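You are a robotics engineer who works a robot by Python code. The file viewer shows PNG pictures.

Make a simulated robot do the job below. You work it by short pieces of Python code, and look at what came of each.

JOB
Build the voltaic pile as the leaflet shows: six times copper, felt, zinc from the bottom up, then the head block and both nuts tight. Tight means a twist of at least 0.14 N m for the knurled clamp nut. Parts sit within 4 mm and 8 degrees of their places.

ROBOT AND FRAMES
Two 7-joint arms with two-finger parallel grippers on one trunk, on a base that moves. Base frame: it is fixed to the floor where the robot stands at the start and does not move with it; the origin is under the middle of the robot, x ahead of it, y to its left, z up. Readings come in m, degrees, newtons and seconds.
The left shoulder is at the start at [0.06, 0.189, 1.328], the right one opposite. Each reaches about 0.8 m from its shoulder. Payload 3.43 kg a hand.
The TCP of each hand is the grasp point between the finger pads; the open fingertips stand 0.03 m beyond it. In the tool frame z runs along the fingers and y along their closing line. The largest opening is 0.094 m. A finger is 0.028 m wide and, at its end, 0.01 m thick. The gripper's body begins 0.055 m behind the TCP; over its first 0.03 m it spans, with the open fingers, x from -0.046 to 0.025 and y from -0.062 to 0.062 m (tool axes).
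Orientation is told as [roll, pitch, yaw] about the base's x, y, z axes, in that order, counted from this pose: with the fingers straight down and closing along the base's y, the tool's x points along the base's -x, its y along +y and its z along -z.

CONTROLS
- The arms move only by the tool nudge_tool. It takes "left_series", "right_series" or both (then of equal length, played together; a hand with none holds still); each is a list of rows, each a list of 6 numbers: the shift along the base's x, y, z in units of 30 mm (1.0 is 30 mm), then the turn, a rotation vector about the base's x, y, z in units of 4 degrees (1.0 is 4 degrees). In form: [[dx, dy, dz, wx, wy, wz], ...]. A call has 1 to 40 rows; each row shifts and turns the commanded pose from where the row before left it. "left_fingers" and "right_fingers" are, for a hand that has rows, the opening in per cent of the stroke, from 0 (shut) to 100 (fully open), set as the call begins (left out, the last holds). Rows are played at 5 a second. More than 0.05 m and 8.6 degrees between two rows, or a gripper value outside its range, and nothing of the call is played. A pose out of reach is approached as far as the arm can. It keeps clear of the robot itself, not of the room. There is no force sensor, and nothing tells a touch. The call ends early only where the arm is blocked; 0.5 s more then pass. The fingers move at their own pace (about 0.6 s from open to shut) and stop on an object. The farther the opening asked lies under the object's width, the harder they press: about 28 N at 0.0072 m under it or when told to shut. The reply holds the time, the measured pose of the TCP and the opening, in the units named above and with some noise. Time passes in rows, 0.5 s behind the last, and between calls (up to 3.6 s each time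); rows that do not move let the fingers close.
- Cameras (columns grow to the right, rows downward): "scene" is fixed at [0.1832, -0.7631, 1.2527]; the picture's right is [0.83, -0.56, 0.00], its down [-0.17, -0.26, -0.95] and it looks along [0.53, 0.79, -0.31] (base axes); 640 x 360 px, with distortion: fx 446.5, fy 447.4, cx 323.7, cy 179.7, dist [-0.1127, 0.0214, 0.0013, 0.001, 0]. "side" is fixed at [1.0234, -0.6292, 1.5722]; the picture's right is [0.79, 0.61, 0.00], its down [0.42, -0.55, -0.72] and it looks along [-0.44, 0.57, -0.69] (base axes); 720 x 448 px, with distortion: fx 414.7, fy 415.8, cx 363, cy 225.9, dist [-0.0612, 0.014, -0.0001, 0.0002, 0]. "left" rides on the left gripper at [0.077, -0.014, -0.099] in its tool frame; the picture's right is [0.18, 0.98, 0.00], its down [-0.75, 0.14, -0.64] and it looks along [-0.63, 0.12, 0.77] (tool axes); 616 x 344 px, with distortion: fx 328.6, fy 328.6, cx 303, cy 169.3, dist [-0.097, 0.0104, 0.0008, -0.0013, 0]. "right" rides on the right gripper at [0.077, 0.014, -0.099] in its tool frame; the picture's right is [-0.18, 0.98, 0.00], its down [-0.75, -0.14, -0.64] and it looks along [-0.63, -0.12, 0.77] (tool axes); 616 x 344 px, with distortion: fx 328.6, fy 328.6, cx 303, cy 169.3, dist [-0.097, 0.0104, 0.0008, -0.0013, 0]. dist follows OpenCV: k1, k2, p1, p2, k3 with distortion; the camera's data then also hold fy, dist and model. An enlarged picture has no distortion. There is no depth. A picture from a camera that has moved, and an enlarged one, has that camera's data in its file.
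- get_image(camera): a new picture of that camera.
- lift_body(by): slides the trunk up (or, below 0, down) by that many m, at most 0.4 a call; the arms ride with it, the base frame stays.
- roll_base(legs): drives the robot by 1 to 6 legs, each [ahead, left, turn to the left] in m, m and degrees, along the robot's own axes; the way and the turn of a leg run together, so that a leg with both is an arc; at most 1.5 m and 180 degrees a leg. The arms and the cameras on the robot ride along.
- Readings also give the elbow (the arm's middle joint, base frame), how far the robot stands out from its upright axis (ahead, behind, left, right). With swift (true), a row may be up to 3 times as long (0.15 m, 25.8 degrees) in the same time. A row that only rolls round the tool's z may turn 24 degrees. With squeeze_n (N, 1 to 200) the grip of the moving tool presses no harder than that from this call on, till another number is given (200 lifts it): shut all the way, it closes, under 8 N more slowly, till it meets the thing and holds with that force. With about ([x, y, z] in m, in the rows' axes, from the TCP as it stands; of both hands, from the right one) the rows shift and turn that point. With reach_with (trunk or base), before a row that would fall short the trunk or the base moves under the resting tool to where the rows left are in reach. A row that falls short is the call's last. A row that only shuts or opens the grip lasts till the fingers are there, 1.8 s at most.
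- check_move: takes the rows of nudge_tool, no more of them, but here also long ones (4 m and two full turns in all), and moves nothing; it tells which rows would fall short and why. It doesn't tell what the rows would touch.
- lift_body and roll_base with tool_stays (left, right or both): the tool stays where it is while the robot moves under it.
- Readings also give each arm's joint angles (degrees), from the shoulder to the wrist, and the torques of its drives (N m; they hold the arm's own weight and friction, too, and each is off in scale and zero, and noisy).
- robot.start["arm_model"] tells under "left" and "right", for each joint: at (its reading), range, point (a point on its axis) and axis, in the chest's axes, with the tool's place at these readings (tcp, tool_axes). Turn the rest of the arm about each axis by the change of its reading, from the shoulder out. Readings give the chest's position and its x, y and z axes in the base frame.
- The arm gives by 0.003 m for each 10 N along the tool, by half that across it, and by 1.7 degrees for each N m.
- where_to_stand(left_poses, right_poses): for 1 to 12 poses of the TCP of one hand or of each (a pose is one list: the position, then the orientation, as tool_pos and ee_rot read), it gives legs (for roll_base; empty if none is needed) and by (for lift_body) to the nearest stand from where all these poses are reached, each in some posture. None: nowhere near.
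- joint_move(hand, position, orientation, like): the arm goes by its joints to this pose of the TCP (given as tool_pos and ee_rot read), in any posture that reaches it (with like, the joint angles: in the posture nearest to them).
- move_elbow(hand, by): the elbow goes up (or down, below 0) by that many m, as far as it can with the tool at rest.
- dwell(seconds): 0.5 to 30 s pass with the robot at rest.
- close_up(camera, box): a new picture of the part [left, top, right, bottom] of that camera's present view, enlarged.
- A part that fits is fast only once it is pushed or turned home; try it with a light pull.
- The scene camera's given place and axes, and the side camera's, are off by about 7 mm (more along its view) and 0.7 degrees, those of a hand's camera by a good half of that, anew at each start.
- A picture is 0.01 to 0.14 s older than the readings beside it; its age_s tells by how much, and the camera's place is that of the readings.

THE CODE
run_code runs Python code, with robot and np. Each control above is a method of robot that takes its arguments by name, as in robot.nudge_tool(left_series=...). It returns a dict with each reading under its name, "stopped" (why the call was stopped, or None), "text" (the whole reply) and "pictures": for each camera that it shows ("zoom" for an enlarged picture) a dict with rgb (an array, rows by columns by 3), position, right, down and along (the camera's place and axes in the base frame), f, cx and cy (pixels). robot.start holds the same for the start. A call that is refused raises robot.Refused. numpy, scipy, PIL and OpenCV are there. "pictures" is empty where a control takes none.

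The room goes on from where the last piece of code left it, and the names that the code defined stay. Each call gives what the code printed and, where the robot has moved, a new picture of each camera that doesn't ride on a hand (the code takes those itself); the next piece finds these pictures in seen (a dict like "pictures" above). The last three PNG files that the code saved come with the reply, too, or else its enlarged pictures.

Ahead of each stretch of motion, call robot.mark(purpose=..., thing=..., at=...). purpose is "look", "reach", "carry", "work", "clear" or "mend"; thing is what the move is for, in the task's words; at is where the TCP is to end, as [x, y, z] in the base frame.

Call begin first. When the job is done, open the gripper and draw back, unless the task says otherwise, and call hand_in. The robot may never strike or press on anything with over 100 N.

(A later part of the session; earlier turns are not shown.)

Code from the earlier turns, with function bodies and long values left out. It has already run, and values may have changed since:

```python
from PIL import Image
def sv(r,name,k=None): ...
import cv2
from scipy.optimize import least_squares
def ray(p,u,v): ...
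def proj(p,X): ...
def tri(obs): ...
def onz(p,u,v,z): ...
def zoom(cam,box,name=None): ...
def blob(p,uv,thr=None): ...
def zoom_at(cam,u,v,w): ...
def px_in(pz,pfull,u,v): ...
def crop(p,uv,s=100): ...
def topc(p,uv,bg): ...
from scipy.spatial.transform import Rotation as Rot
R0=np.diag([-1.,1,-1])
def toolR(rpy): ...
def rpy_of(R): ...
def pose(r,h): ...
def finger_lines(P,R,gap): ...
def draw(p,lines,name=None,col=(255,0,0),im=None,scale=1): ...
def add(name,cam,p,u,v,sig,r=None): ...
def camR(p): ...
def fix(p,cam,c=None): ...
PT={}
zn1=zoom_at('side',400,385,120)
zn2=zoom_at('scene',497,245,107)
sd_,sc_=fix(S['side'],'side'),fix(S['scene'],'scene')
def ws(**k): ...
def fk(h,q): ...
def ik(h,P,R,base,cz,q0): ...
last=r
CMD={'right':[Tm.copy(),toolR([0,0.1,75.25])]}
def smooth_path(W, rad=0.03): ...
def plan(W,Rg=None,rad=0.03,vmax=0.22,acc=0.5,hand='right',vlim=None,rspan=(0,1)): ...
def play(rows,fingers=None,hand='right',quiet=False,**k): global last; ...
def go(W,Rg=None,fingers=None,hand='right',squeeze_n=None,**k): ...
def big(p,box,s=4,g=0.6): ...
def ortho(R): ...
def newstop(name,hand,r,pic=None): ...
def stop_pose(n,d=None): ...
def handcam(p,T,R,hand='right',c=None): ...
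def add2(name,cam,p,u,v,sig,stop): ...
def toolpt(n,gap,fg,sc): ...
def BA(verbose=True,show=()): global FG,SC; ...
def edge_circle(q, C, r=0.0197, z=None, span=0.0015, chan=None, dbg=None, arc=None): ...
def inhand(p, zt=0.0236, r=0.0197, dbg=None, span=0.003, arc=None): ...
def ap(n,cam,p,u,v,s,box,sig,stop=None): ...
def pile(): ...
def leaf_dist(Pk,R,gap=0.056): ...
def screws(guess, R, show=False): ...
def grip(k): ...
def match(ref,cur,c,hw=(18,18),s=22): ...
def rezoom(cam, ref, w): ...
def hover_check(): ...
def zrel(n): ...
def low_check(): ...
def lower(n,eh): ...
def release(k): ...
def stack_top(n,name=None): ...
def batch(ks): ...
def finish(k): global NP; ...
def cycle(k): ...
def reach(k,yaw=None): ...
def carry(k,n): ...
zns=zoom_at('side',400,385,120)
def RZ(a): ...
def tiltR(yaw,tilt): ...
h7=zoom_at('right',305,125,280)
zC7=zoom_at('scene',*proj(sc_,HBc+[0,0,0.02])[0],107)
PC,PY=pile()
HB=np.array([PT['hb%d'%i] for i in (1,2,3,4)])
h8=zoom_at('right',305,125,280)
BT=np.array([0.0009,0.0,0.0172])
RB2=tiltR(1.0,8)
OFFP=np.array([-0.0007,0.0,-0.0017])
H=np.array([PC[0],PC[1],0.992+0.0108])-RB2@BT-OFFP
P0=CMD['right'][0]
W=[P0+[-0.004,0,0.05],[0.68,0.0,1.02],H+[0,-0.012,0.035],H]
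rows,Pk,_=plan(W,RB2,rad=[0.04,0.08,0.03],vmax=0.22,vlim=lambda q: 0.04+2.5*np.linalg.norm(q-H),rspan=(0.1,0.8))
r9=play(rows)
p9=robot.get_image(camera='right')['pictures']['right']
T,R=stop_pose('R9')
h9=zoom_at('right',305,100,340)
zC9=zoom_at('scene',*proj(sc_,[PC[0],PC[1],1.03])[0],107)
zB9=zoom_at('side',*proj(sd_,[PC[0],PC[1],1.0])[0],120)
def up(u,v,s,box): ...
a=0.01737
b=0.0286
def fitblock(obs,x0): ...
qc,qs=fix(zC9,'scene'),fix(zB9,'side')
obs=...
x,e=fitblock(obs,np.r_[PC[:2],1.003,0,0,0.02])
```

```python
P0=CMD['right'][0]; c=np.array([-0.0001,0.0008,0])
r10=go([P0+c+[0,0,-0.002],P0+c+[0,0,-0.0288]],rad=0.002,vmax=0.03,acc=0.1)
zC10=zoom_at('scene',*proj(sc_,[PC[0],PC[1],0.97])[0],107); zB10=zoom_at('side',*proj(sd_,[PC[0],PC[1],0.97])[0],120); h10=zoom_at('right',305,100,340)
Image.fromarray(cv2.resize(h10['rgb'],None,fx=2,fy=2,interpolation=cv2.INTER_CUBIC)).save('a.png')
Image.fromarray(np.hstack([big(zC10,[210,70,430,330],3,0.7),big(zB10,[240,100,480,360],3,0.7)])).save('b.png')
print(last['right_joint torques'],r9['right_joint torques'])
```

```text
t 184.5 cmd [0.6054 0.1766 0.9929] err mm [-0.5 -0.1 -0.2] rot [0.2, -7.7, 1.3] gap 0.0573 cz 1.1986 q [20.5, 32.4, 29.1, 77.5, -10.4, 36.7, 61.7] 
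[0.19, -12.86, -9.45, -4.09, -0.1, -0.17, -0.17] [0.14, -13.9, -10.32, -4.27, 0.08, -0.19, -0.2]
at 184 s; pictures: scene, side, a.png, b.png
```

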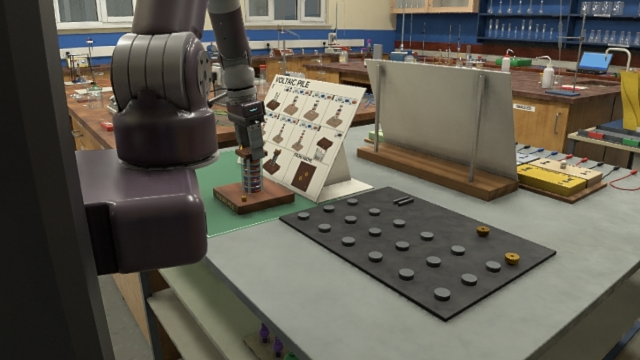

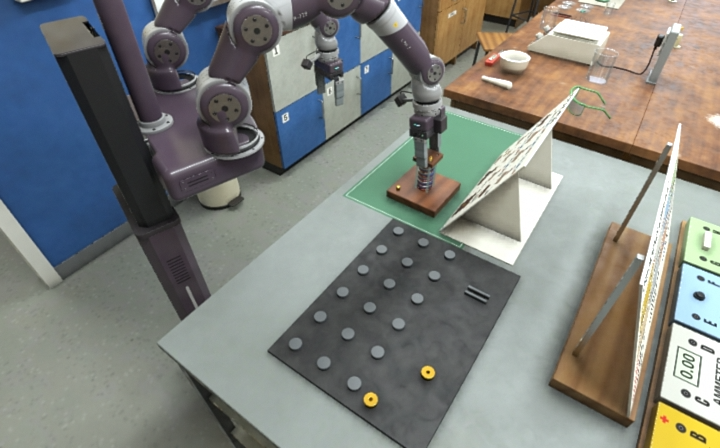

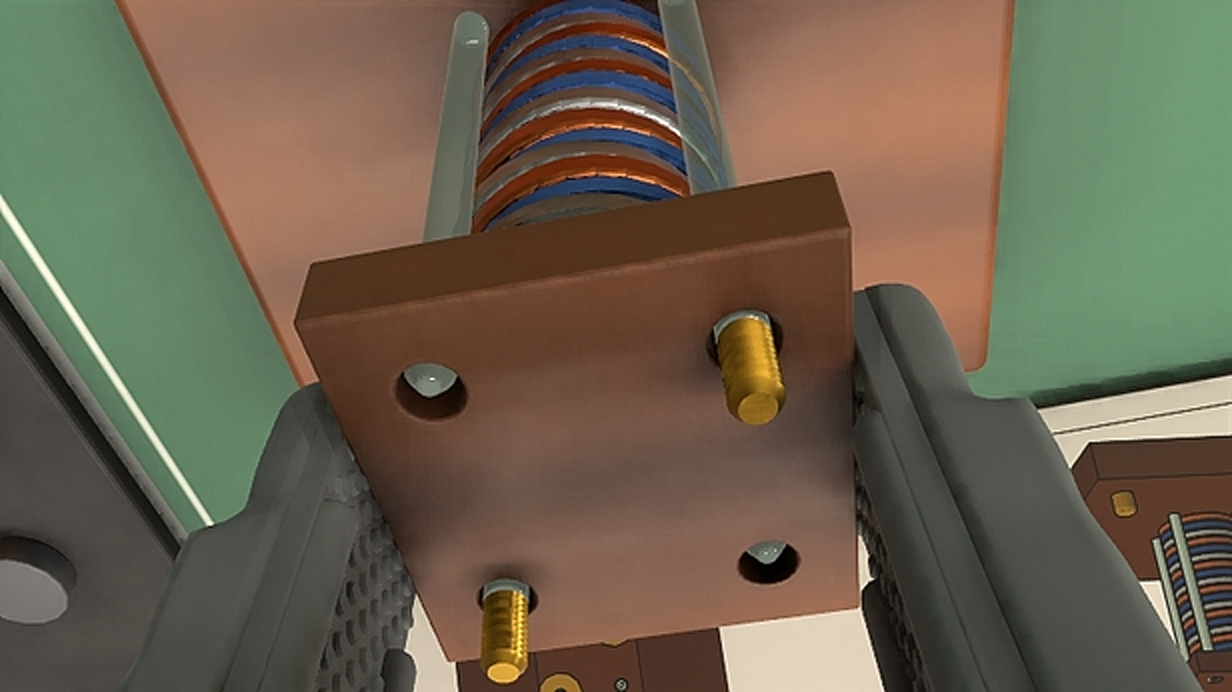

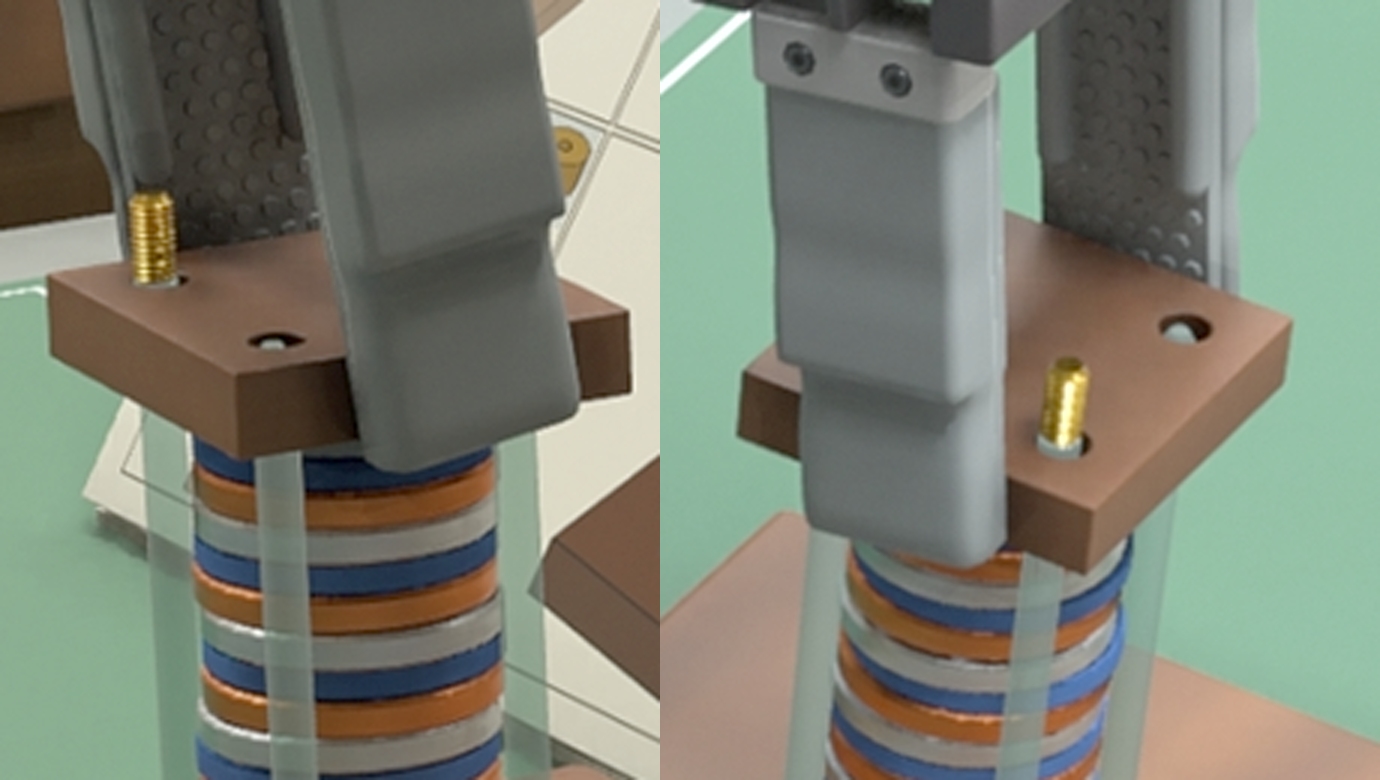

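```python
robot.mark(purpose='clear',thing='head block',at=(CMD['right'][0]+OFFP).tolist())
play([[0]*6],fingers=72)
zC11=zoom_at('scene',*proj(sc_,[PC[0],PC[1],0.97])[0],107); zB11=zoom_at('side',*proj(sd_,[PC[0],PC[1],0.97])[0],120)
Image.fromarray(np.hstack([big(zC11,[210,70,430,330],3,0.7),big(zB11,[240,100,480,360],3,0.7)])).save('b.png')
def polyfit12(q,C,thr=170):
    uv=proj(q,C)[0]; im=q['rgb'].astype(float); m=(cv2.GaussianBlur(im[...,0],(0,0),0.7)>thr).astype(np.uint8)
    n,lab=cv2.connectedComponents(m); u=proj(q,C+[0.008,0,0])[0]; cs,_=cv2.findContours((lab==lab[int(u[1]),int(u[0])]).astype(np.uint8),cv2.RETR_EXTERNAL,cv2.CHAIN_APPROX_NONE)
    P=np.array([onz(q,*w,C[2]) for w in max(cs,key=len)[:,0,:]])[:,:2]
    def f(x):
        d=P-x[:2]; a=(np.arctan2(d[:,1],d[:,0])-x[3]+np.pi/12)%(np.pi/6)-np.pi/12; return (np.hypot(*d.T)*np.cos(a)-x[2])*1000
    return min((least_squares(f,[*C[:2],0.0115,a0],x_scale=[1e-3,1e-3,1e-3,0.1]) for a0 in np.radians([0,8,15,23])),key=lambda s:s.cost).x
N1,e1=tri([(fix(zn1,'side'),523.5,145.5),(fix(zn2,'scene'),231.5,81.5)]); N2,e2=tri([(fix(zn1,'side'),185.5,307),(fix(zn2,'scene'),405.5,239.5)])
NF={}
for nm,N in (('N1',N1),('N2',N2)):
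    x=polyfit12(fix(zns,'side'),N); NF[nm]=np.degrees(x[3])%30; print(nm,N,x[:3],'flat normal',NF[nm])
for cz in (1.198,1.22,1.24,1.26):
    for nm,P,R in (('n2',[*N2[:2],0.8925],tiltR(130,0)),('n2 up',[N2[0]-0.005,N2[1]+0.005,0.92],tiltR(130,0)),('pileC',[0.624,0.159,1.03],tiltR(205,0)),('pileB',[0.589,0.193,1.03],tiltR(205,0)),('pileB tilt in',[0.589,0.193,1.02],tiltR(205,6))):
        q,e=ik('right',P,R,(0.1198,-0.2008,75.4),cz,np.array([70,50,20,60,0,40,-150.])); print(cz,nm,np.round(q),round(e,1))
```

```text
t 185.0 cmd [0.6054 0.1766 0.9929] err mm [-0.2  0.2 -2.7] rot [0.1, -7.7, 1.3] gap 0.0681 cz 1.1985 q [20.5, 32.6, 29.1, 77.4, -10.5, 36.6, 61.7] 
N1 [ 0.8961 -0.2791  0.8729] [ 0.896  -0.279   0.0117] flat normal 18.095127944925796
N2 [ 0.8441 -0.3819  0.8731] [ 0.844  -0.382   0.0117] flat normal 12.768545366032138
1.198 n2 [  95.   81.   -3.   47.   -0.   55. -150.] 0.0
1.198 n2 up [  95.   71.    6.   48.   -0.   55. -149.] 0.0
1.198 pileC [  27.   35.   22.   75.   -0.   49. -156.] 0.0
1.198 pileB [  21.   36.   22.   74.   -0.   49. -150.] 0.0
1.198 pileB tilt in [  22.   45.   11.   75.    3.   55. -154.] 0.0
1.22 n2 [  95.   83.    1.   42.   -0.   55. -150.] 0.0
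1.22 n2 up [  95.   73.   10.   42.   -0.   55. -149.] 0.0
1.22 pileC [  27.   37.   23.   74.   -0.   46. -156.] 0.0
1.22 pileB [  21.   38.   23.   73.   -0.   47. -150.] 0.0
1.22 pileB tilt in [  22.   43.   21.   68.    4.   54. -154.] 0.0
1.24 n2 [  95.   87.   -1.   39.   -0.   55. -150.] 0.0
1.24 n2 up [  95.   76.    9.   40.   -0.   54. -149.] 0.0
1.24 pileC [  27.   38.   24.   74.   -0.   44. -156.] 0.0
1.24 pileB [  21.   40.   24.   72.   -0.   44. -150.] 0.0
1.24 pileB tilt in [  22.   45.   21.   67.    4.   52. -154.] 0.0
1.26 n2 [  95.   96.  -12.   41.   -0.   55. -150.] 0.0
1.26 n2 up [  95.   80.    8.   38.   -0.   54. -149.] 0.0
1.26 pileC [  27.   41.   25.   73.   -0.   41. -156.] 0.0
1.26 pileB [  21.   42.   25.   72.   -0.   42. -150.] 0.0
1.26 pileB tilt in [  22.   47.   22.   67.    4.   50. -154.] 0.0
at 185 s; pictures: scene, side, b.png
```

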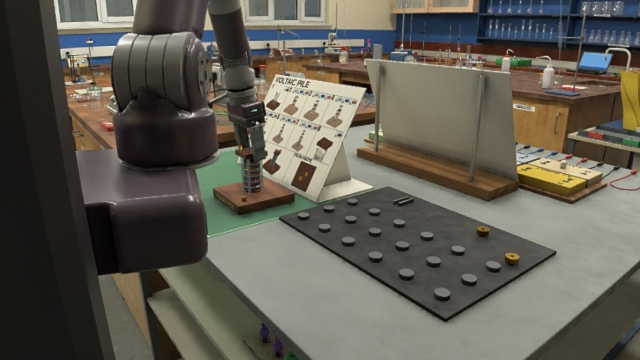

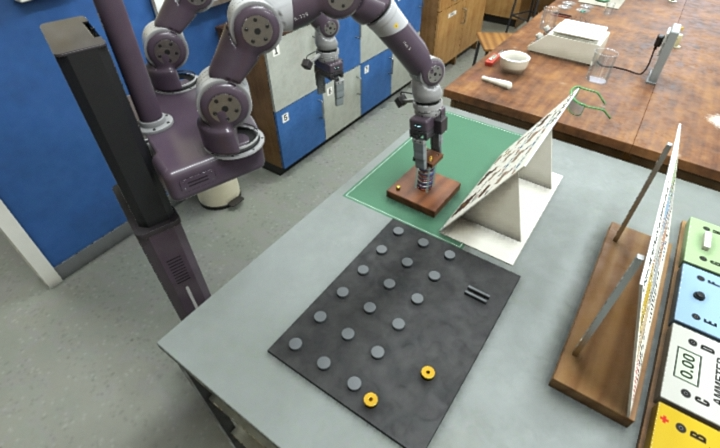

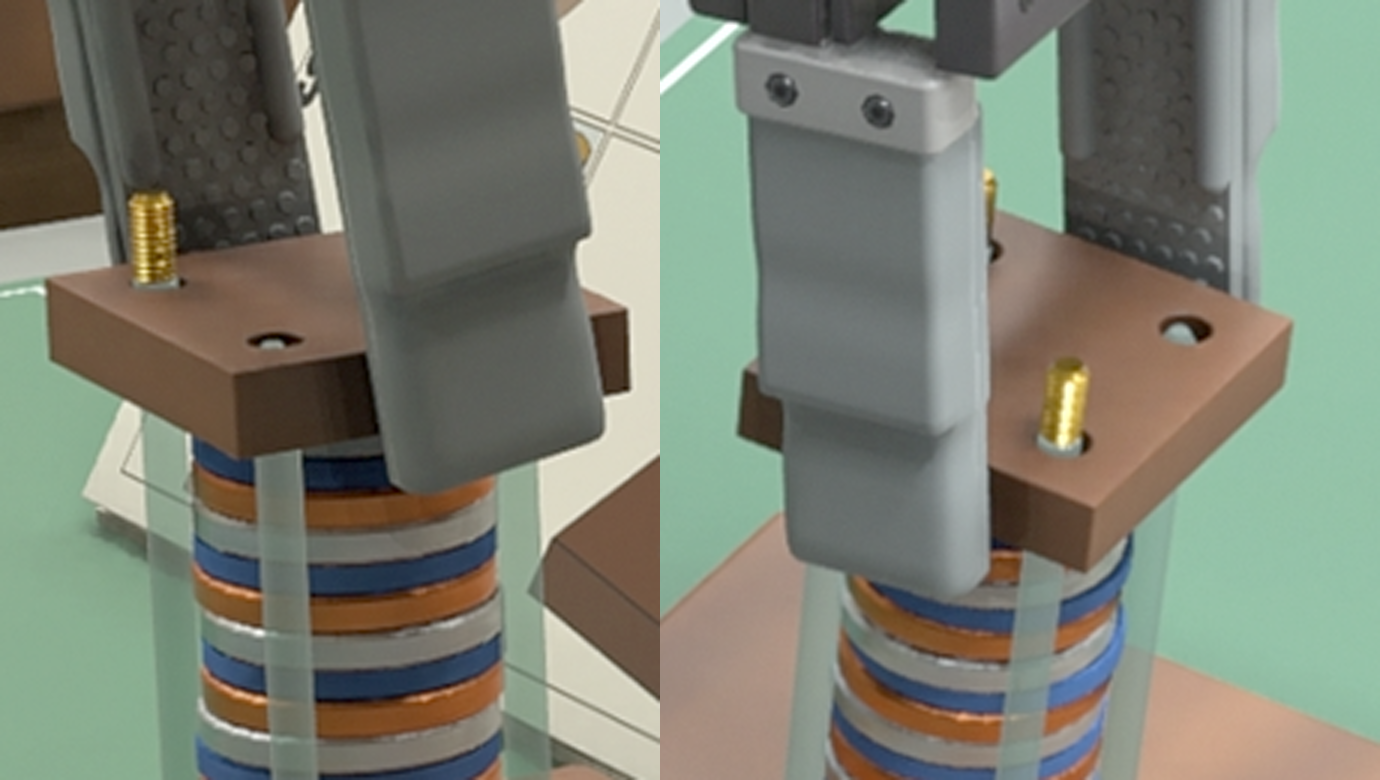

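```python
OFFD=np.array([-0.0006,-0.0008,-0.0018]); P0=CMD['right'][0]
YN=NF['N2']+120; RN=tiltR(YN,0)
G=np.array([0.8440,-0.3820,0.8927])-OFFD
u=np.array([-0.94,0.34,0])
W=[P0+[0,0,0.06],G+0.06*u+[0,0,0.07],G+0.004*u+[0,0,0.025],G]
rows,Pk,_=plan(W,RN,rad=[0.025,0.05,0.02],vmax=0.2,vlim=lambda q: 0.05+2*np.linalg.norm(q-G),rspan=(0.1,0.92))
print(len(rows)); print(Pk); print(robot.check_move(right_series=rows.tolist())['text'])
for extra in (0.003,0.006,0.01):
    print(extra,robot.check_move(right_series=rows.tolist()+[[-u[0]*extra/0.03,-u[1]*extra/0.03,0,0,0,0]])['text'])
```

```text
31
[[ 0.6054  0.1766  0.9929]
 [ 0.6054  0.1766  0.9978]
 [ 0.6054  0.1766  1.0116]
 [ 0.6056  0.1761  1.0343]
 [ 0.6115  0.1586  1.0495]
 [ 0.62    0.1337  1.0458]
 [ 0.6285  0.1088  1.0417]
 [ 0.6369  0.0839  1.0376]
 [ 0.6454  0.059   1.0335]
 [ 0.6539  0.0341  1.0294]
 [ 0.6623  0.0092  1.0253]
 [ 0.6708 -0.0157  1.0212]
 [ 0.6793 -0.0406  1.0172]
 [ 0.6877 -0.0655  1.0131]
 [ 0.6962 -0.0904  1.009 ]
 [ 0.7047 -0.1153  1.0049]
 [ 0.7131 -0.1402  1.0008]
 [ 0.7216 -0.1651  0.9967]
 [ 0.7301 -0.19    0.9926]
 [ 0.7386 -0.2149  0.9885]
 [ 0.747  -0.2397  0.9844]
 [ 0.7555 -0.2646  0.9803]
 [ 0.764  -0.2895  0.9762]
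 [ 0.7724 -0.3144  0.9721]
 [ 0.7826 -0.3383  0.9664]
 [ 0.7967 -0.3584  0.9564]
 [ 0.8137 -0.37    0.9427]
 [ 0.8281 -0.3752  0.9303]
 [ 0.8373 -0.3786  0.9187]
 [ 0.8419 -0.3802  0.908 ]
 [ 0.8439 -0.3809  0.8992]
 [ 0.8446 -0.3812  0.8945]]
every row is in reach
0.003 every row is in reach
0.006 every row is in reach
0.01 right hand would fall short: row 32 (row 32: joint 6 at its end (1 is at the shoulder); short by 0.006 m and 0.0 degrees; no clear posture reaches the last pose from here; it does with the base -0.071 m ahead and -0.071 to the left; it does with the tool turned by [-1.0, -15.0, 0.0] degrees about the base axes; with reach_with the robot looks for a place from which the rows are in reach)
at 185 s; pictures: scene, side
```

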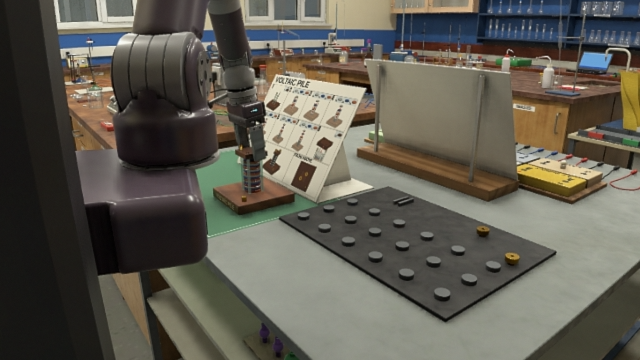

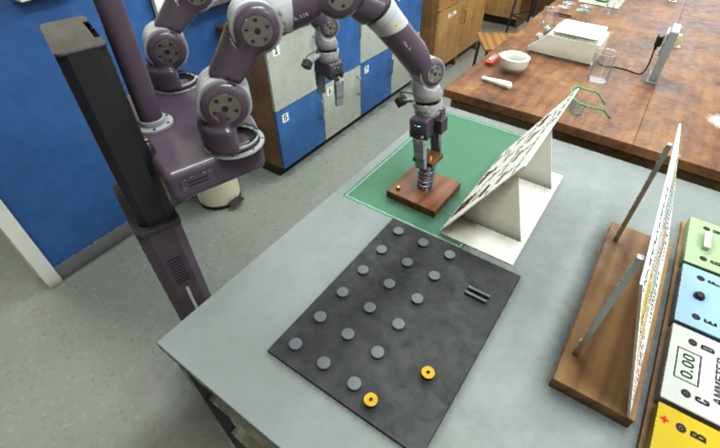

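```python
robot.mark(purpose='reach',thing='first clamp nut',at=(G+OFFD).tolist())
r12=play(rows)
p12=robot.get_image(camera='right')['pictures']['right']; newstop('R12','right',r12,p12); T,R=stop_pose('R12'); print(T,rpy_of(R))
h12=zoom_at('right',305,125,200); zC12=zoom_at('scene',*proj(sc_,N2+[0,0,0.012])[0],107)
Image.fromarray(cv2.resize(h12['rgb'],None,fx=2,fy=2,interpolation=cv2.INTER_CUBIC)).save('a.png')
draw(fix(zC12,'scene'),finger_lines(T,R,last['right_finger_gap']),'b.png',scale=1.5);
```

```text
t 191.6 cmd [ 0.8446 -0.3812  0.8945] err mm [ 0.9 -2.2 -1.2] rot [-0.1, -0.1, 132.8] gap 0.0681 cz 1.1998 q [95.4, 74.5, 9.6, 40.5, 0.1, 55.3, -152.9] 
[ 0.8458 -0.3826  0.8927] [ -0.0656  -0.039  132.7786]
at 192 s; pictures: scene, side, a.png, b.png
```

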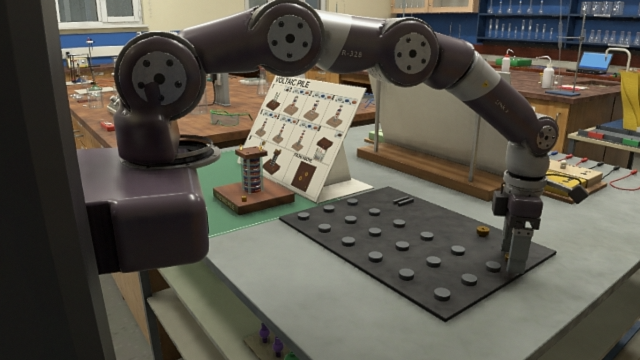

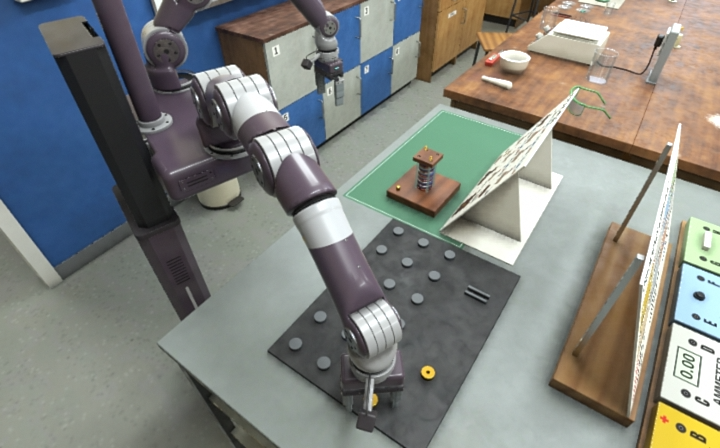

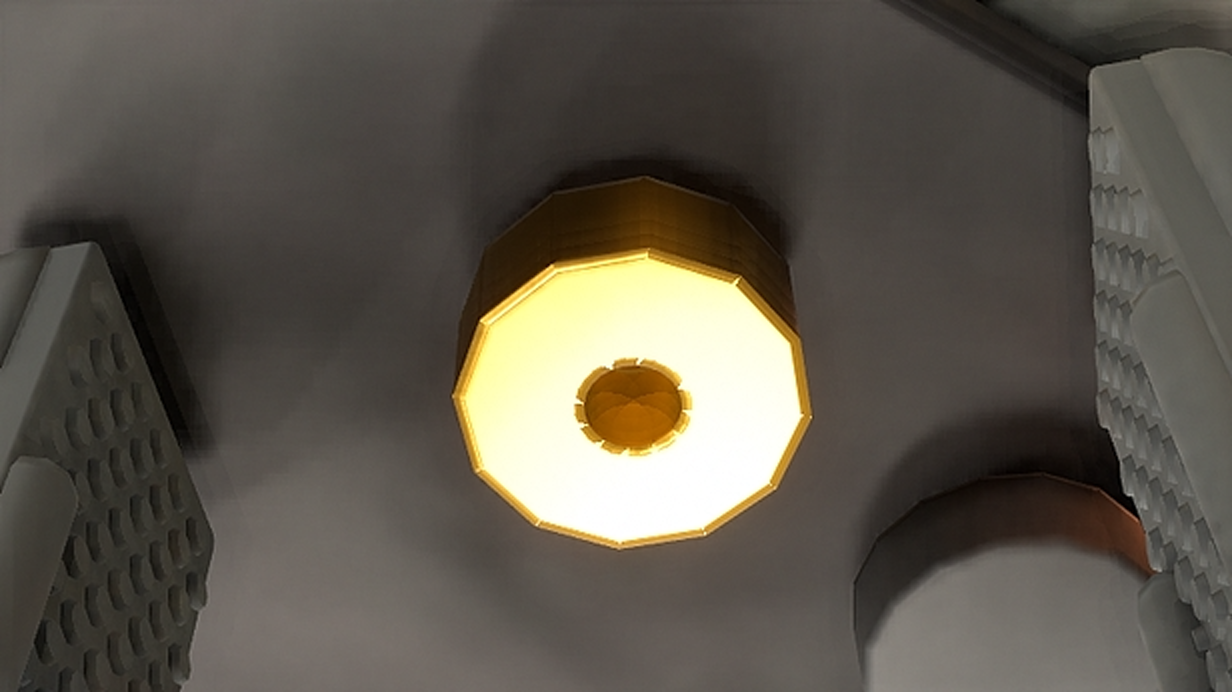

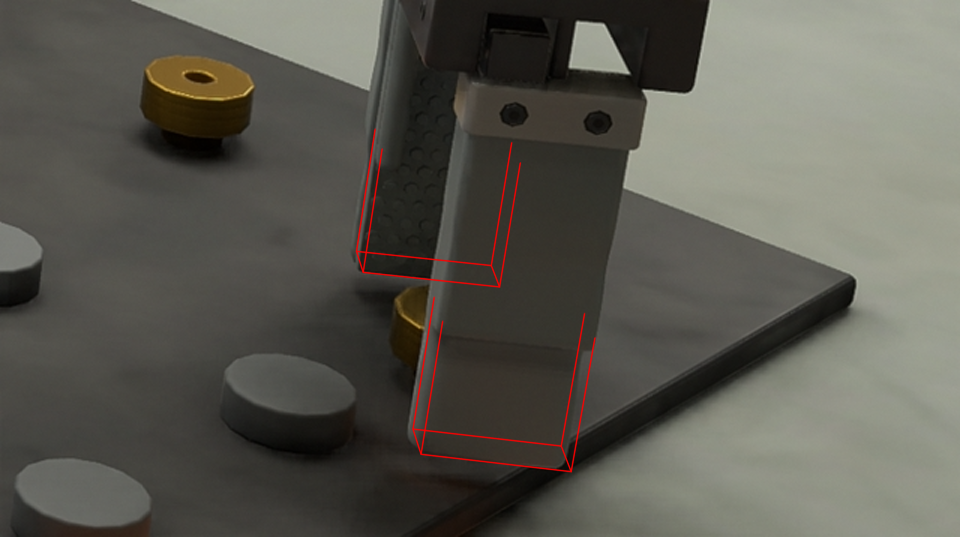

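```python
def nutfit(p,V,s=2,zt=None,Rr=None,Rt=R0):
    q=handcam(p,np.zeros(3),Rt); uv=np.array([up(u,v,s,(0,0)) for u,v in V])
    def f(x):
        z=-zt if zt else x[2]; r=Rr if Rr else x[4]; a=x[3]+np.arange(12)*np.pi/6*sg
        return (proj(q,np.stack([x[0]+r*np.cos(a),x[1]+r*np.sin(a),0*a+z],1))-uv).ravel()
    best=None
    for sg in (1,-1):
        s_=least_squares(f,[0,0,-0.02,np.pi,0.012],x_scale=[1e-3,1e-3,1e-3,.1,1e-3])
        if best is None or s_.cost<best.cost: best=s_
    x=best.x; return Rt.T@np.array([x[0],x[1],-zt if zt else x[2]]),np.degrees(x[3])%30,Rr or x[4],np.abs(best.fun).max()
V=[(646,249),(739,279),(799,336),(812,416),(773,488),(706,535),(619,548),(537,525),(475,470),(453,397),(481,320),(554,265)]
print(nutfit(h12,V,zt=0.0197)); print(nutfit(h12,V,Rr=0.0121))
```

```text
(array([-0.0005,  0.0011,  0.0197]), np.float64(15.411820687412558), np.float64(0.012420823586166257), np.float64(1.5237363507579857))
(array([0.0015, 0.0014, 0.0167]), np.float64(15.411820690783486), 0.0121, np.float64(1.5237428352275515))
at 192 s; pictures: none, as the robot has not moved
```

```python
r13=play([[0]*6],fingers=22)
h13=zoom_at('right',305,125,200); Image.fromarray(cv2.resize(h13['rgb'],None,fx=2,fy=2,interpolation=cv2.INTER_CUBIC)).save('c.png')
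assert 0.0225<r13['right_finger_gap']<0.0255
RC=(PT['Ct']+PT['Cb'])/2; RC[2]=PT['Ct'][2]; RBr=(PT['Bt']+PT['Bb'])/2; RBr[2]=PT['Bt'][2]; print(RC,RBr)
NT=np.array([-0.0005,0.0,0.0197]); NH=0.017; RN2=tiltR(205,0); OFFP=np.array([-0.0005,-0.0003,-0.0019])
H=RC+[0,0,0.005+NH]-RN2@NT-OFFP; P0=CMD['right'][0]
W=[P0+0.006*u+[0,0,0.03],P0+0.09*u+[0,0.05,0.08],H+[0.003,-0.02,0.035],H]
rows,Pk,_=plan(W,RN2,rad=[0.02,0.08,0.03],vmax=0.22,vlim=lambda q: 0.035+2.5*np.linalg.norm(q-H),rspan=(0.1,0.85))
print(Pk[-6:],leaf_dist(Pk,RN2,0.024)); print(robot.check_move(right_series=rows.tolist())['text'])
robot.mark(purpose='carry',thing='first clamp nut',at=(H+OFFP-[0,0,0.007]).tolist())
r14=play(rows)
p14=robot.get_image(camera='right')['pictures']['right']; newstop('R14','right',r14,p14); T,R=stop_pose('R14'); print(T,rpy_of(R),r14['right_joint torques'])
h14=zoom_at('right',305,110,260); zC14=zoom_at('scene',*proj(sc_,RC+[0,0,0.01])[0],107); zB14=zoom_at('side',*proj(sd_,RC+[0,0,0.01])[0],120)
Image.fromarray(cv2.resize(h14['rgb'],None,fx=2,fy=2,interpolation=cv2.INTER_CUBIC)).save('a.png')
Image.fromarray(np.hstack([big(zC14,[200,90,380,270],4,0.7),big(zB14,[260,135,440,315],4,0.7)])).save('b.png')
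```

```text
t 192.5 cmd [ 0.8446 -0.3812  0.8945] err mm [ 0.6 -2.2 -1.3] rot [0.0, -0.2, 132.7] gap 0.0243 cz 1.1998 q [95.4, 74.7, 9.5, 40.3, 0.0, 55.5, -152.8] 
[0.6241 0.1589 0.9878] [0.5887 0.1929 0.9879]
[[0.6499 0.0665 1.0512]
 [0.6384 0.1048 1.0592]
 [0.6302 0.1336 1.0595]
 [0.6267 0.1492 1.0478]
 [0.6255 0.156  1.0373]
 [0.625  0.1594 1.0314]] 0.12344876530921182
every row is in reach
t 196.7 cmd [0.625  0.1594 1.0314] err mm [ 0.4 -1.4 -1.3] rot [0.1, 0.1, -155.1] gap 0.0243 cz 1.1996 q [26.5, 33.0, 23.2, 76.2, -0.1, 47.3, -156.0] 
[0.6265 0.157  1.0294] [   0.0976    0.1368 -155.0997] [-0.47, -13.7, -10.6, -4.97, 0.18, -0.11, -0.17]
at 197 s; pictures: scene, side, c.png, a.png, b.png
```

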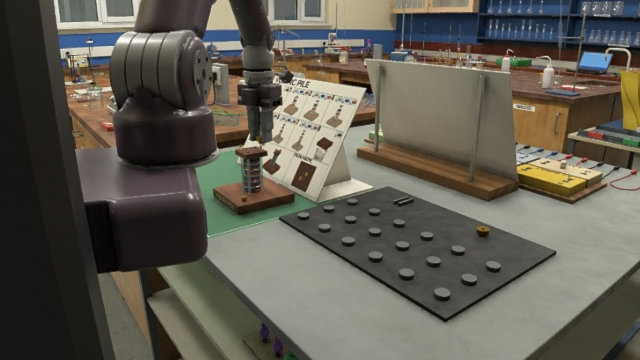

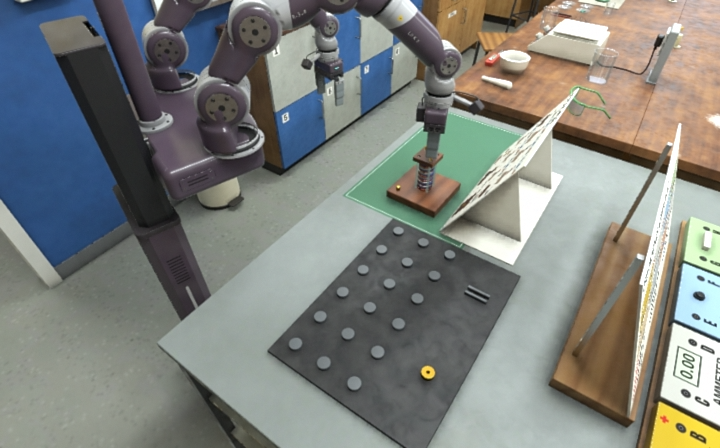

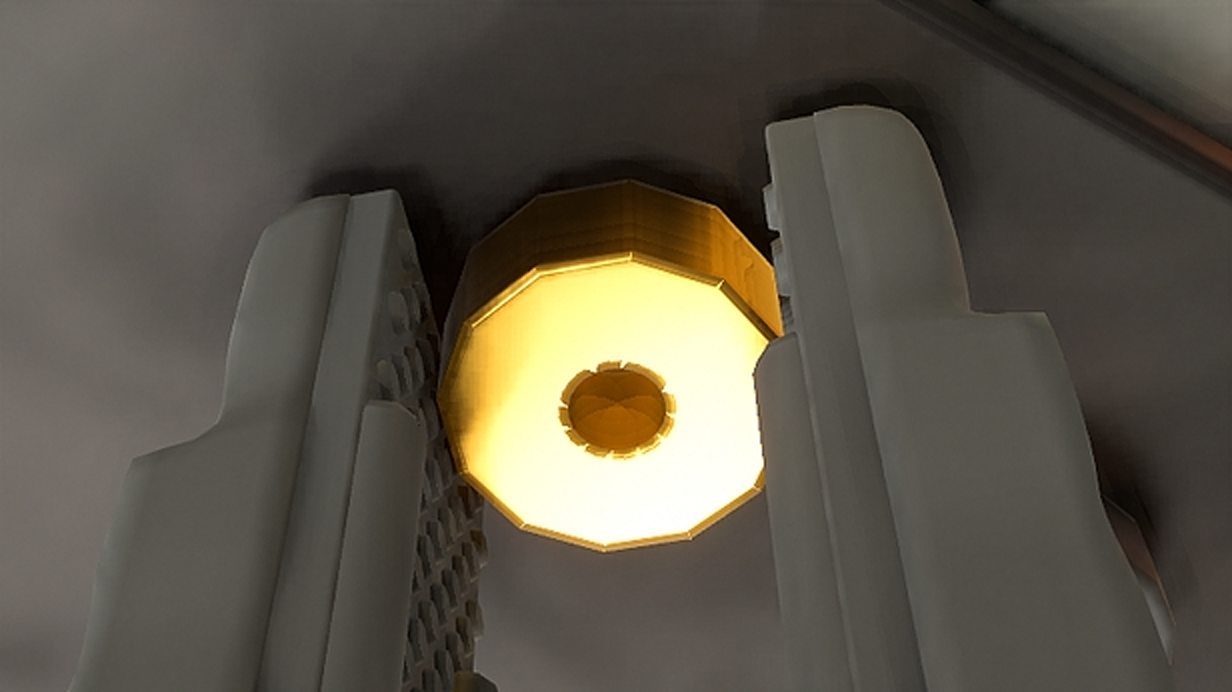

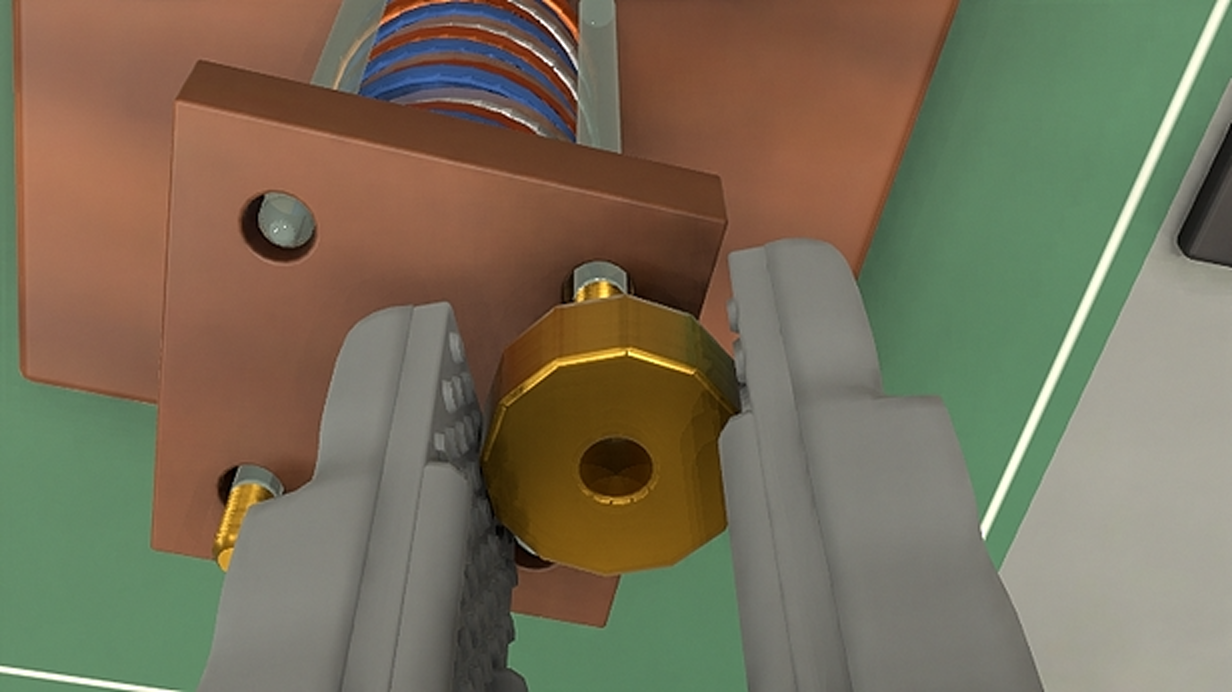

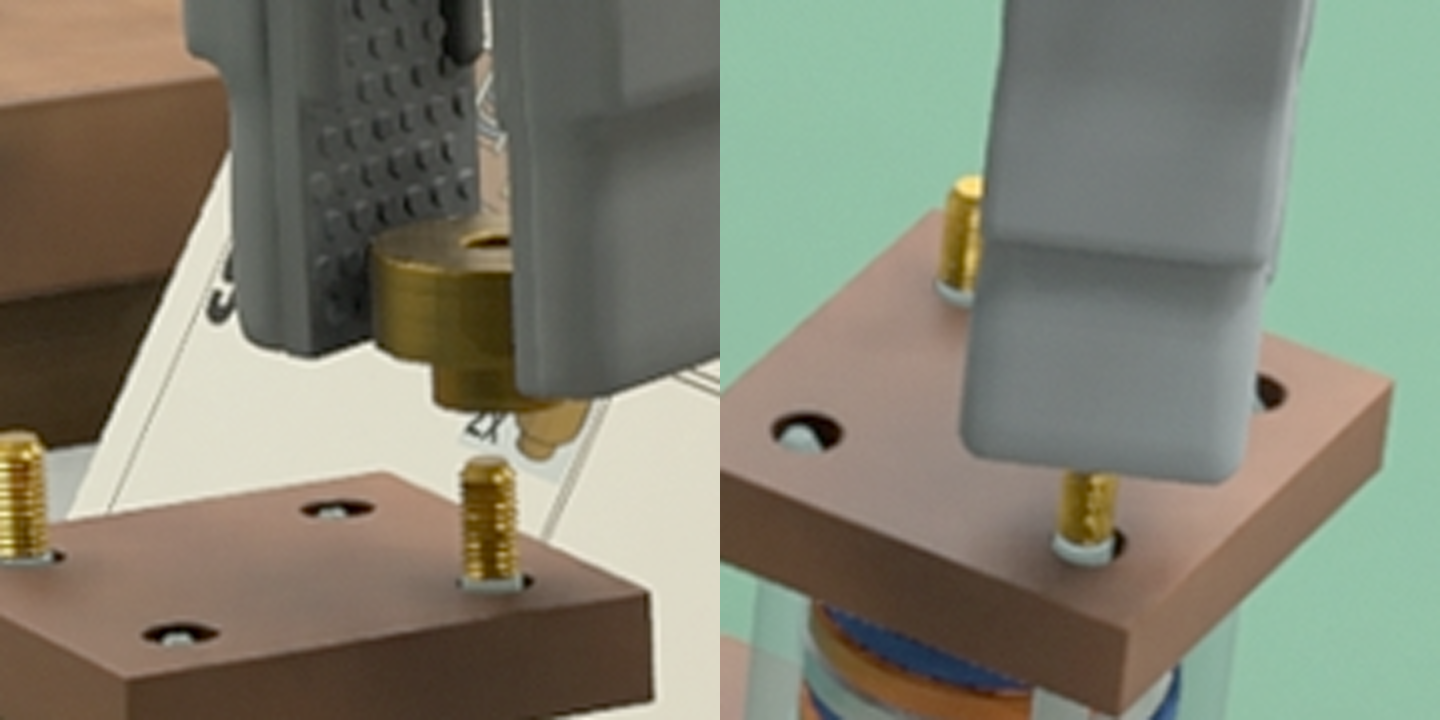

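```python
qc,qs=fix(zC14,'scene'),fix(zB14,'side'); bc=(200,90); bs=(260,135)
obs=[(qc,(-a,-a,0),up(181,633,4,bc)),(qc,(a,a,0),up(338,509,4,bc)),(qc,(-b,-b,0),up(128,680,4,bc)),(qc,(b,-b,0),up(650,590,4,bc)),(qc,(b,b,0),up(386,470,4,bc)),
(qs,(-a,-a,0),up(808-720,432,4,bs)),(qs,(b,b,0),up(1394-720,381,4,bs)),(qs,(b,-b,0),up(1128-720,626,4,bs)),(qs,(-b,b,0),up(936-720,207,4,bs))]
xb,e=fitblock(obs,np.r_[PC[:2],0.974,0,0,0.02]); print('block',xb[:3],np.degrees(xb[3:]),e,(xb[:2]-PC[:2])*1000)
Rb_=Rot.from_rotvec(xb[3:]).as_matrix()
def handfit(p,R,T0,items):
    def f(x): 
        q=handcam(p,x,R); return np.concatenate([proj(q,X)[0]-uv for X,uv in items])
    s=least_squares(f,T0,x_scale=1e-3); return s.x,np.abs(s.fun).max()
bp=lambda m: xb[:3]+Rb_@np.array(m)
it=[(bp((b,b,0)),up(174,100,2,(0,0))),(bp((b,-b,0)),up(728,220,2,(0,0))),(bp((-b,b,0)),up(150,550,2,(0,0))),(bp((-b,-b,0)),up(606,627,2,(0,0))),(bp((a,a,0)),up(279,227,2,(0,0))),(PT['Dt'],up(287,223,2,(0,0))),(PT['Cb'],up(598,12,2,(0,0)))]
Th,e=handfit(h14,R,T,it); print('hand',Th,e,'vs cmd',(Th-CMD['right'][0])*1000)
q=handcam(h14,Th,R); Xn=onz(q,*up(616,467,2,(0,0)),Th[2]-0.0197); print('nut',Xn,'off mm',(Xn-RC)*1000,'in tool',R.T@(Xn-Th))
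# scene camera: hub's left edge against the rod's
def lateral(q,uv,X):
    o,d=ray(q,*uv); n=np.array([d[1],-d[0]])/np.hypot(d[0],d[1]); return -(X[:2]-o[:2])@n,n
print('hole',lateral(qc,up(490,242,4,bc),RC),'wheel left',lateral(qc,up(372,300,4,bc),RC)[0],'hub left',lateral(qc,up(432,385,4,bc),RC)[0],'rod',lateral(qc,up(487,480,4,bc),RC)[0])
for nm,uv in (('nut top',(490,242)),('hub bottom',(490,402)),('rod tip',(487,460))):
    o,d=ray(qc,*up(*uv,4,bc)); t=(RC[:2]-o[:2])@d[:2]/(d[:2]@d[:2]); print(nm,(o+d*t)[2])
```

```text
block [0.6069 0.1761 0.9751] [ 0.0892 -0.0243  1.0787] 0.7512777243664459 [0.6361 0.3042]
hand [0.6251 0.158  1.0287] 4.425681400047097 vs cmd [ 0.1034 -1.4085 -2.7453]
nut [0.6249 0.1579 1.009 ] off mm [ 0.8288 -1.0403 21.1547] in tool [-0.0003  0.      0.0197]
hole (np.float64(0.0012560444017189357), array([ 0.899 , -0.4379])) wheel left -0.010569464244401531 hub left -0.005051758255267228 rod -3.141894509824605e-05
nut top 1.009998580419041
hub bottom 0.9937044860370478
rod tip 0.9877673596029484
at 197 s; pictures: none, as the robot has not moved
```

```python
P0=CMD['right'][0]; c=np.array([-0.0008,0.0010,0])
r15=go([P0+c+[0,0,-0.002],P0+c+[0,0,-0.0085]],rad=0.002,vmax=0.015,acc=0.05); print(r15['right_joint torques'])
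def nutview(Rod=None,name='b.png'):
    Rod=RC if Rod is None else Rod
    zc_=zoom_at('scene',*proj(sc_,Rod+[0,0,0.0])[0],107); zs_=zoom_at('side',*proj(sd_,Rod+[0,0,0.0])[0],120); h=zoom_at('right',305,110,260)
    A=big(zc_,[230,90,410,270],4,0.7); q=fix(zc_,'scene')
    for z in np.arange(0.975,1.0101,0.005):
        for dx in (-0.016,0.016):
            w=(proj(q,np.array([Rod[0]+dx*0.9,Rod[1]-dx*0.44,z]))[0]-[230,90]+.5)*4-.5; cv2.line(A,(int(w[0])-6,int(round(w[1]))),(int(w[0])+6,int(round(w[1]))),(255,0,0),1)
    im=np.hstack([A,cv2.resize(h['rgb'][:,160:460],(624,720),interpolation=cv2.INTER_CUBIC)])
    if name: Image.fromarray(im).save(name)
    return zc_,zs_,h,im
v15=nutview()
```

```text
t 197.9 cmd [0.6242 0.1604 1.0229] err mm [-0.4 -0.4 -2.2] rot [0.2, 0.1, -155.1] gap 0.0243 cz 1.1996 q [26.3, 33.9, 23.6, 76.0, -0.1, 46.4, -155.7] 
[-0.22, -14.1, -10.67, -4.59, 0.1, -0.13, -0.15]
at 198 s; pictures: scene, side, b.png
```

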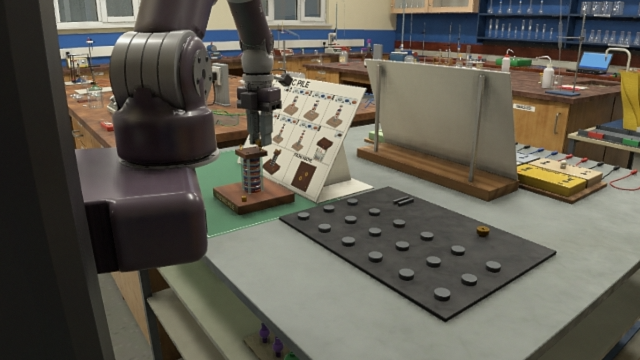

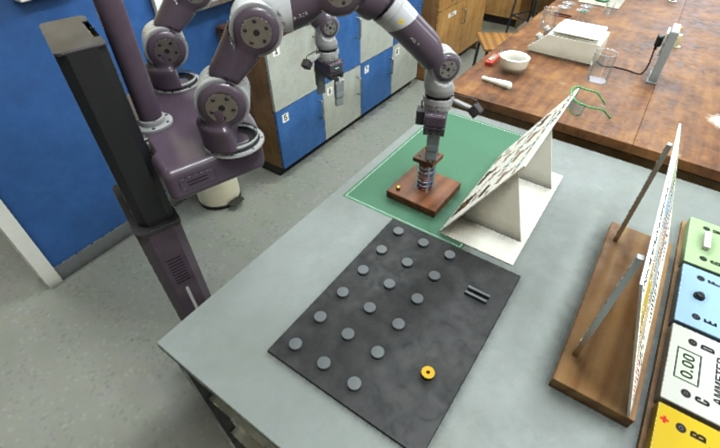

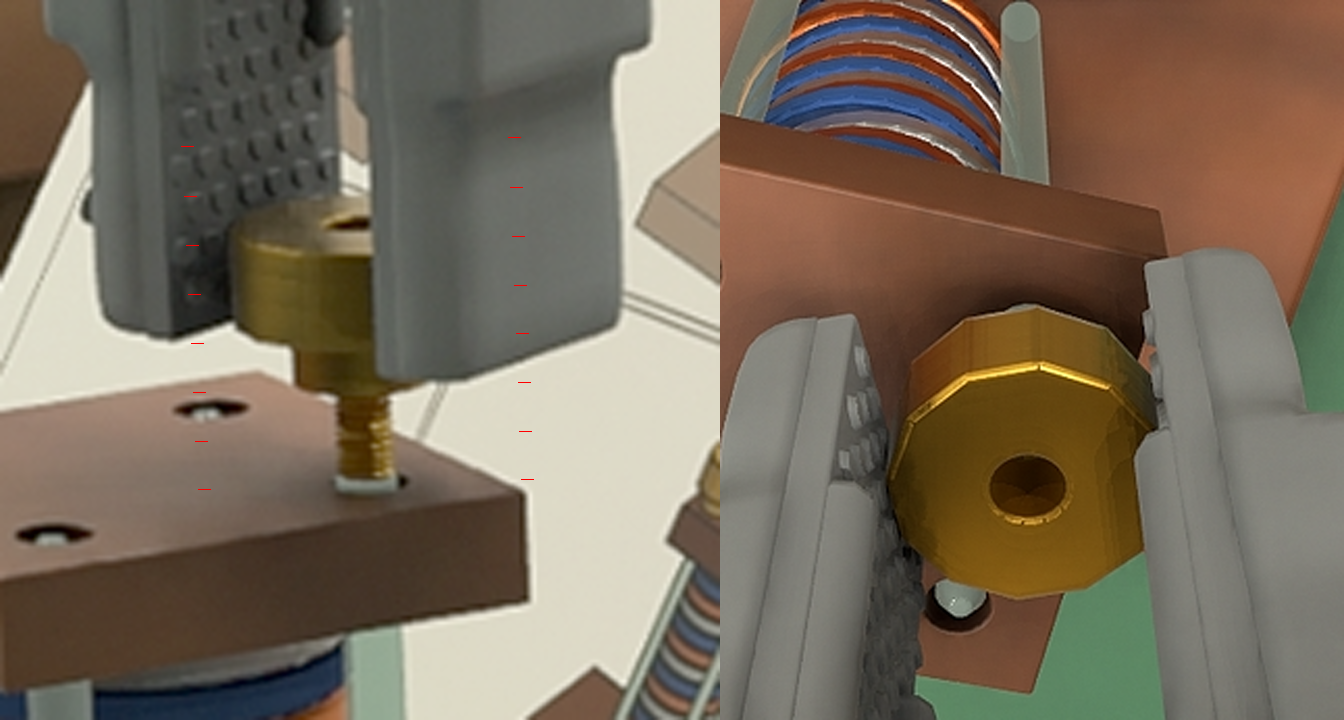

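```python
robot.mark(purpose='work',thing='first clamp nut',at=[RC[0],RC[1],1.011])
r16=play([[0,0,-0.00125/0.03,0,0,0]]*2); print(r16['right_joint torques'])
v16=nutview()
for nm,c_,hw in (('nut',(230+300/4,90+290/4),(14,24)),('finger',(230+150/4,90+290/4),(16,20)),('finger2',(230+560/4,90+320/4),(20,16)),('block',(230+500/4,90+540/4),(16,20))):
    print(nm,match(v15[0]['rgb'],v16[0]['rgb'],c_,hw,s=10))
print('px per mm',(proj(fix(v15[0],'scene'),RC-[0,0,0.001])-proj(fix(v15[0],'scene'),RC))[0])
print('nut in hand cam',match(v15[2]['rgb'],v16[2]['rgb'],(308,234),(30,30),s=10))
```

```text
t 198.6 cmd [0.6242 0.1604 1.0204] err mm [-0.  -1.6 -1.1] rot [0.2, 0.1, -155.1] gap 0.0243 cz 1.1996 q [26.2, 34.1, 23.7, 75.9, -0.2, 46.1, -155.7] 
[-0.66, -14.5, -10.76, -4.71, 0.14, -0.13, -0.19]
nut (array([0.1753, 5.191 ]), np.float32(0.9128761))
finger (array([0.5468, 5.0846]), np.float32(0.9562232))
finger2 (array([0.8893, 5.1448]), np.float32(0.97797996))
block (array([ 0.0047, -0.0166]), np.float32(0.9996711))
px per mm [0.1036 2.4372]
nut in hand cam (array([ 0.0039, -0.001 ]), np.float32(0.9979969))
at 199 s; pictures: scene, side, b.png
```

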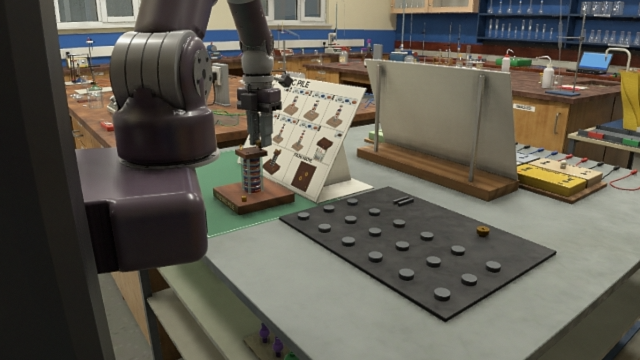

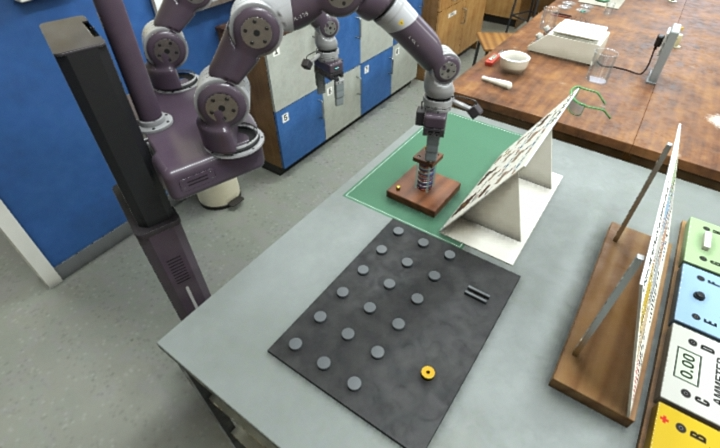

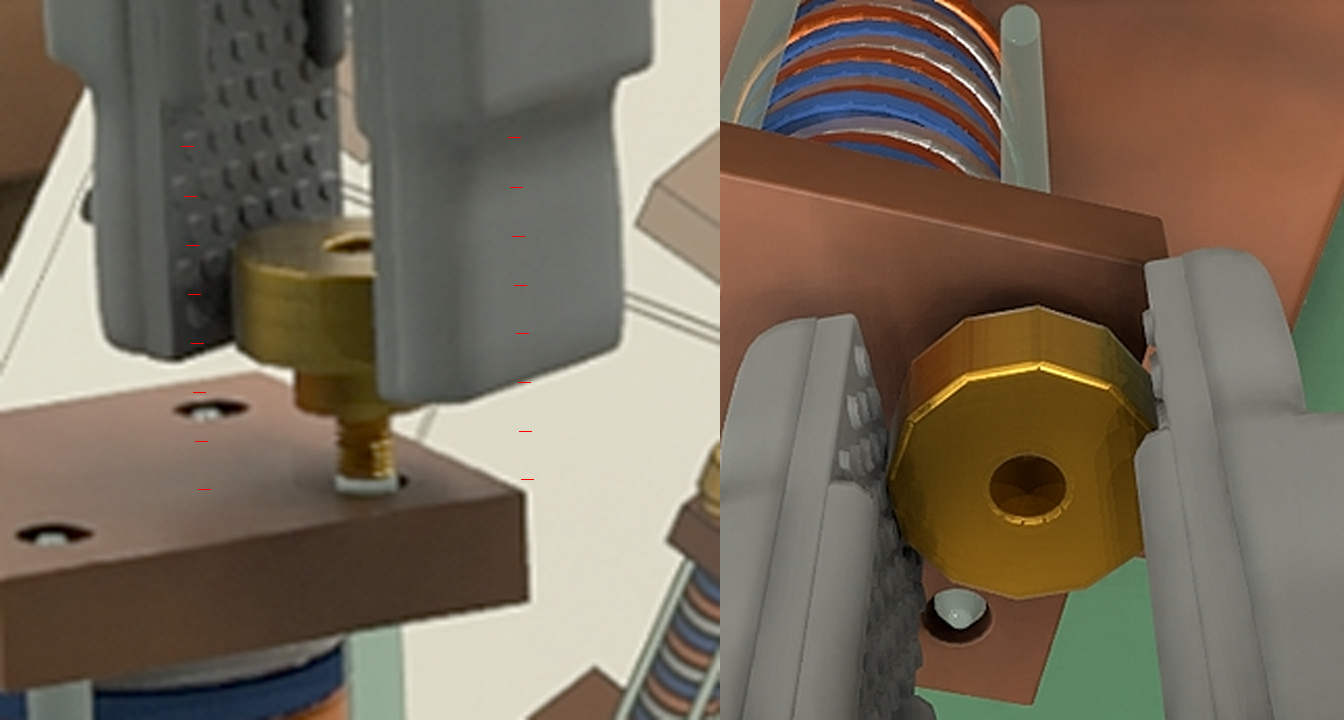

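```python
r17=play([[0,0,-0.001/0.03,0,0,0]]*3); print(r17['right_joint torques'])
v17=nutview()
for nm,c_,hw in (('nut',(230+300/4,90+310/4),(14,24)),('finger',(230+150/4,90+310/4),(16,20)),('finger2',(230+560/4,90+340/4),(20,16)),('block',(230+500/4,90+540/4),(16,20))):
    print(nm,match(v16[0]['rgb'],v17[0]['rgb'],c_,hw,s=10))
print('nut in hand cam',match(v16[2]['rgb'],v17[2]['rgb'],(308,234),(30,30),s=10))
```

```text
t 199.5 cmd [0.6242 0.1604 1.0174] err mm [-0.6 -1.  -1.6] rot [0.2, 0.1, -155.1] gap 0.0242 cz 1.2004 q [26.2, 34.4, 23.9, 75.8, -0.2, 45.8, -155.6] 
[-1.2, -14.49, -11.11, -5.27, 0.25, -0.41, -0.13]
nut (array([0.0549, 8.6816]), np.float32(0.90272474))
finger (array([0.7398, 8.1198]), np.float32(0.81050014))
finger2 (array([0.5645, 8.0926]), np.float32(0.9809656))
block (array([ 0.0156, -0.0393]), np.float32(0.9990592))
nut in hand cam (array([0.3277, 0.1719]), np.float32(0.9771399))
at 200 s; pictures: scene, side, b.png
```

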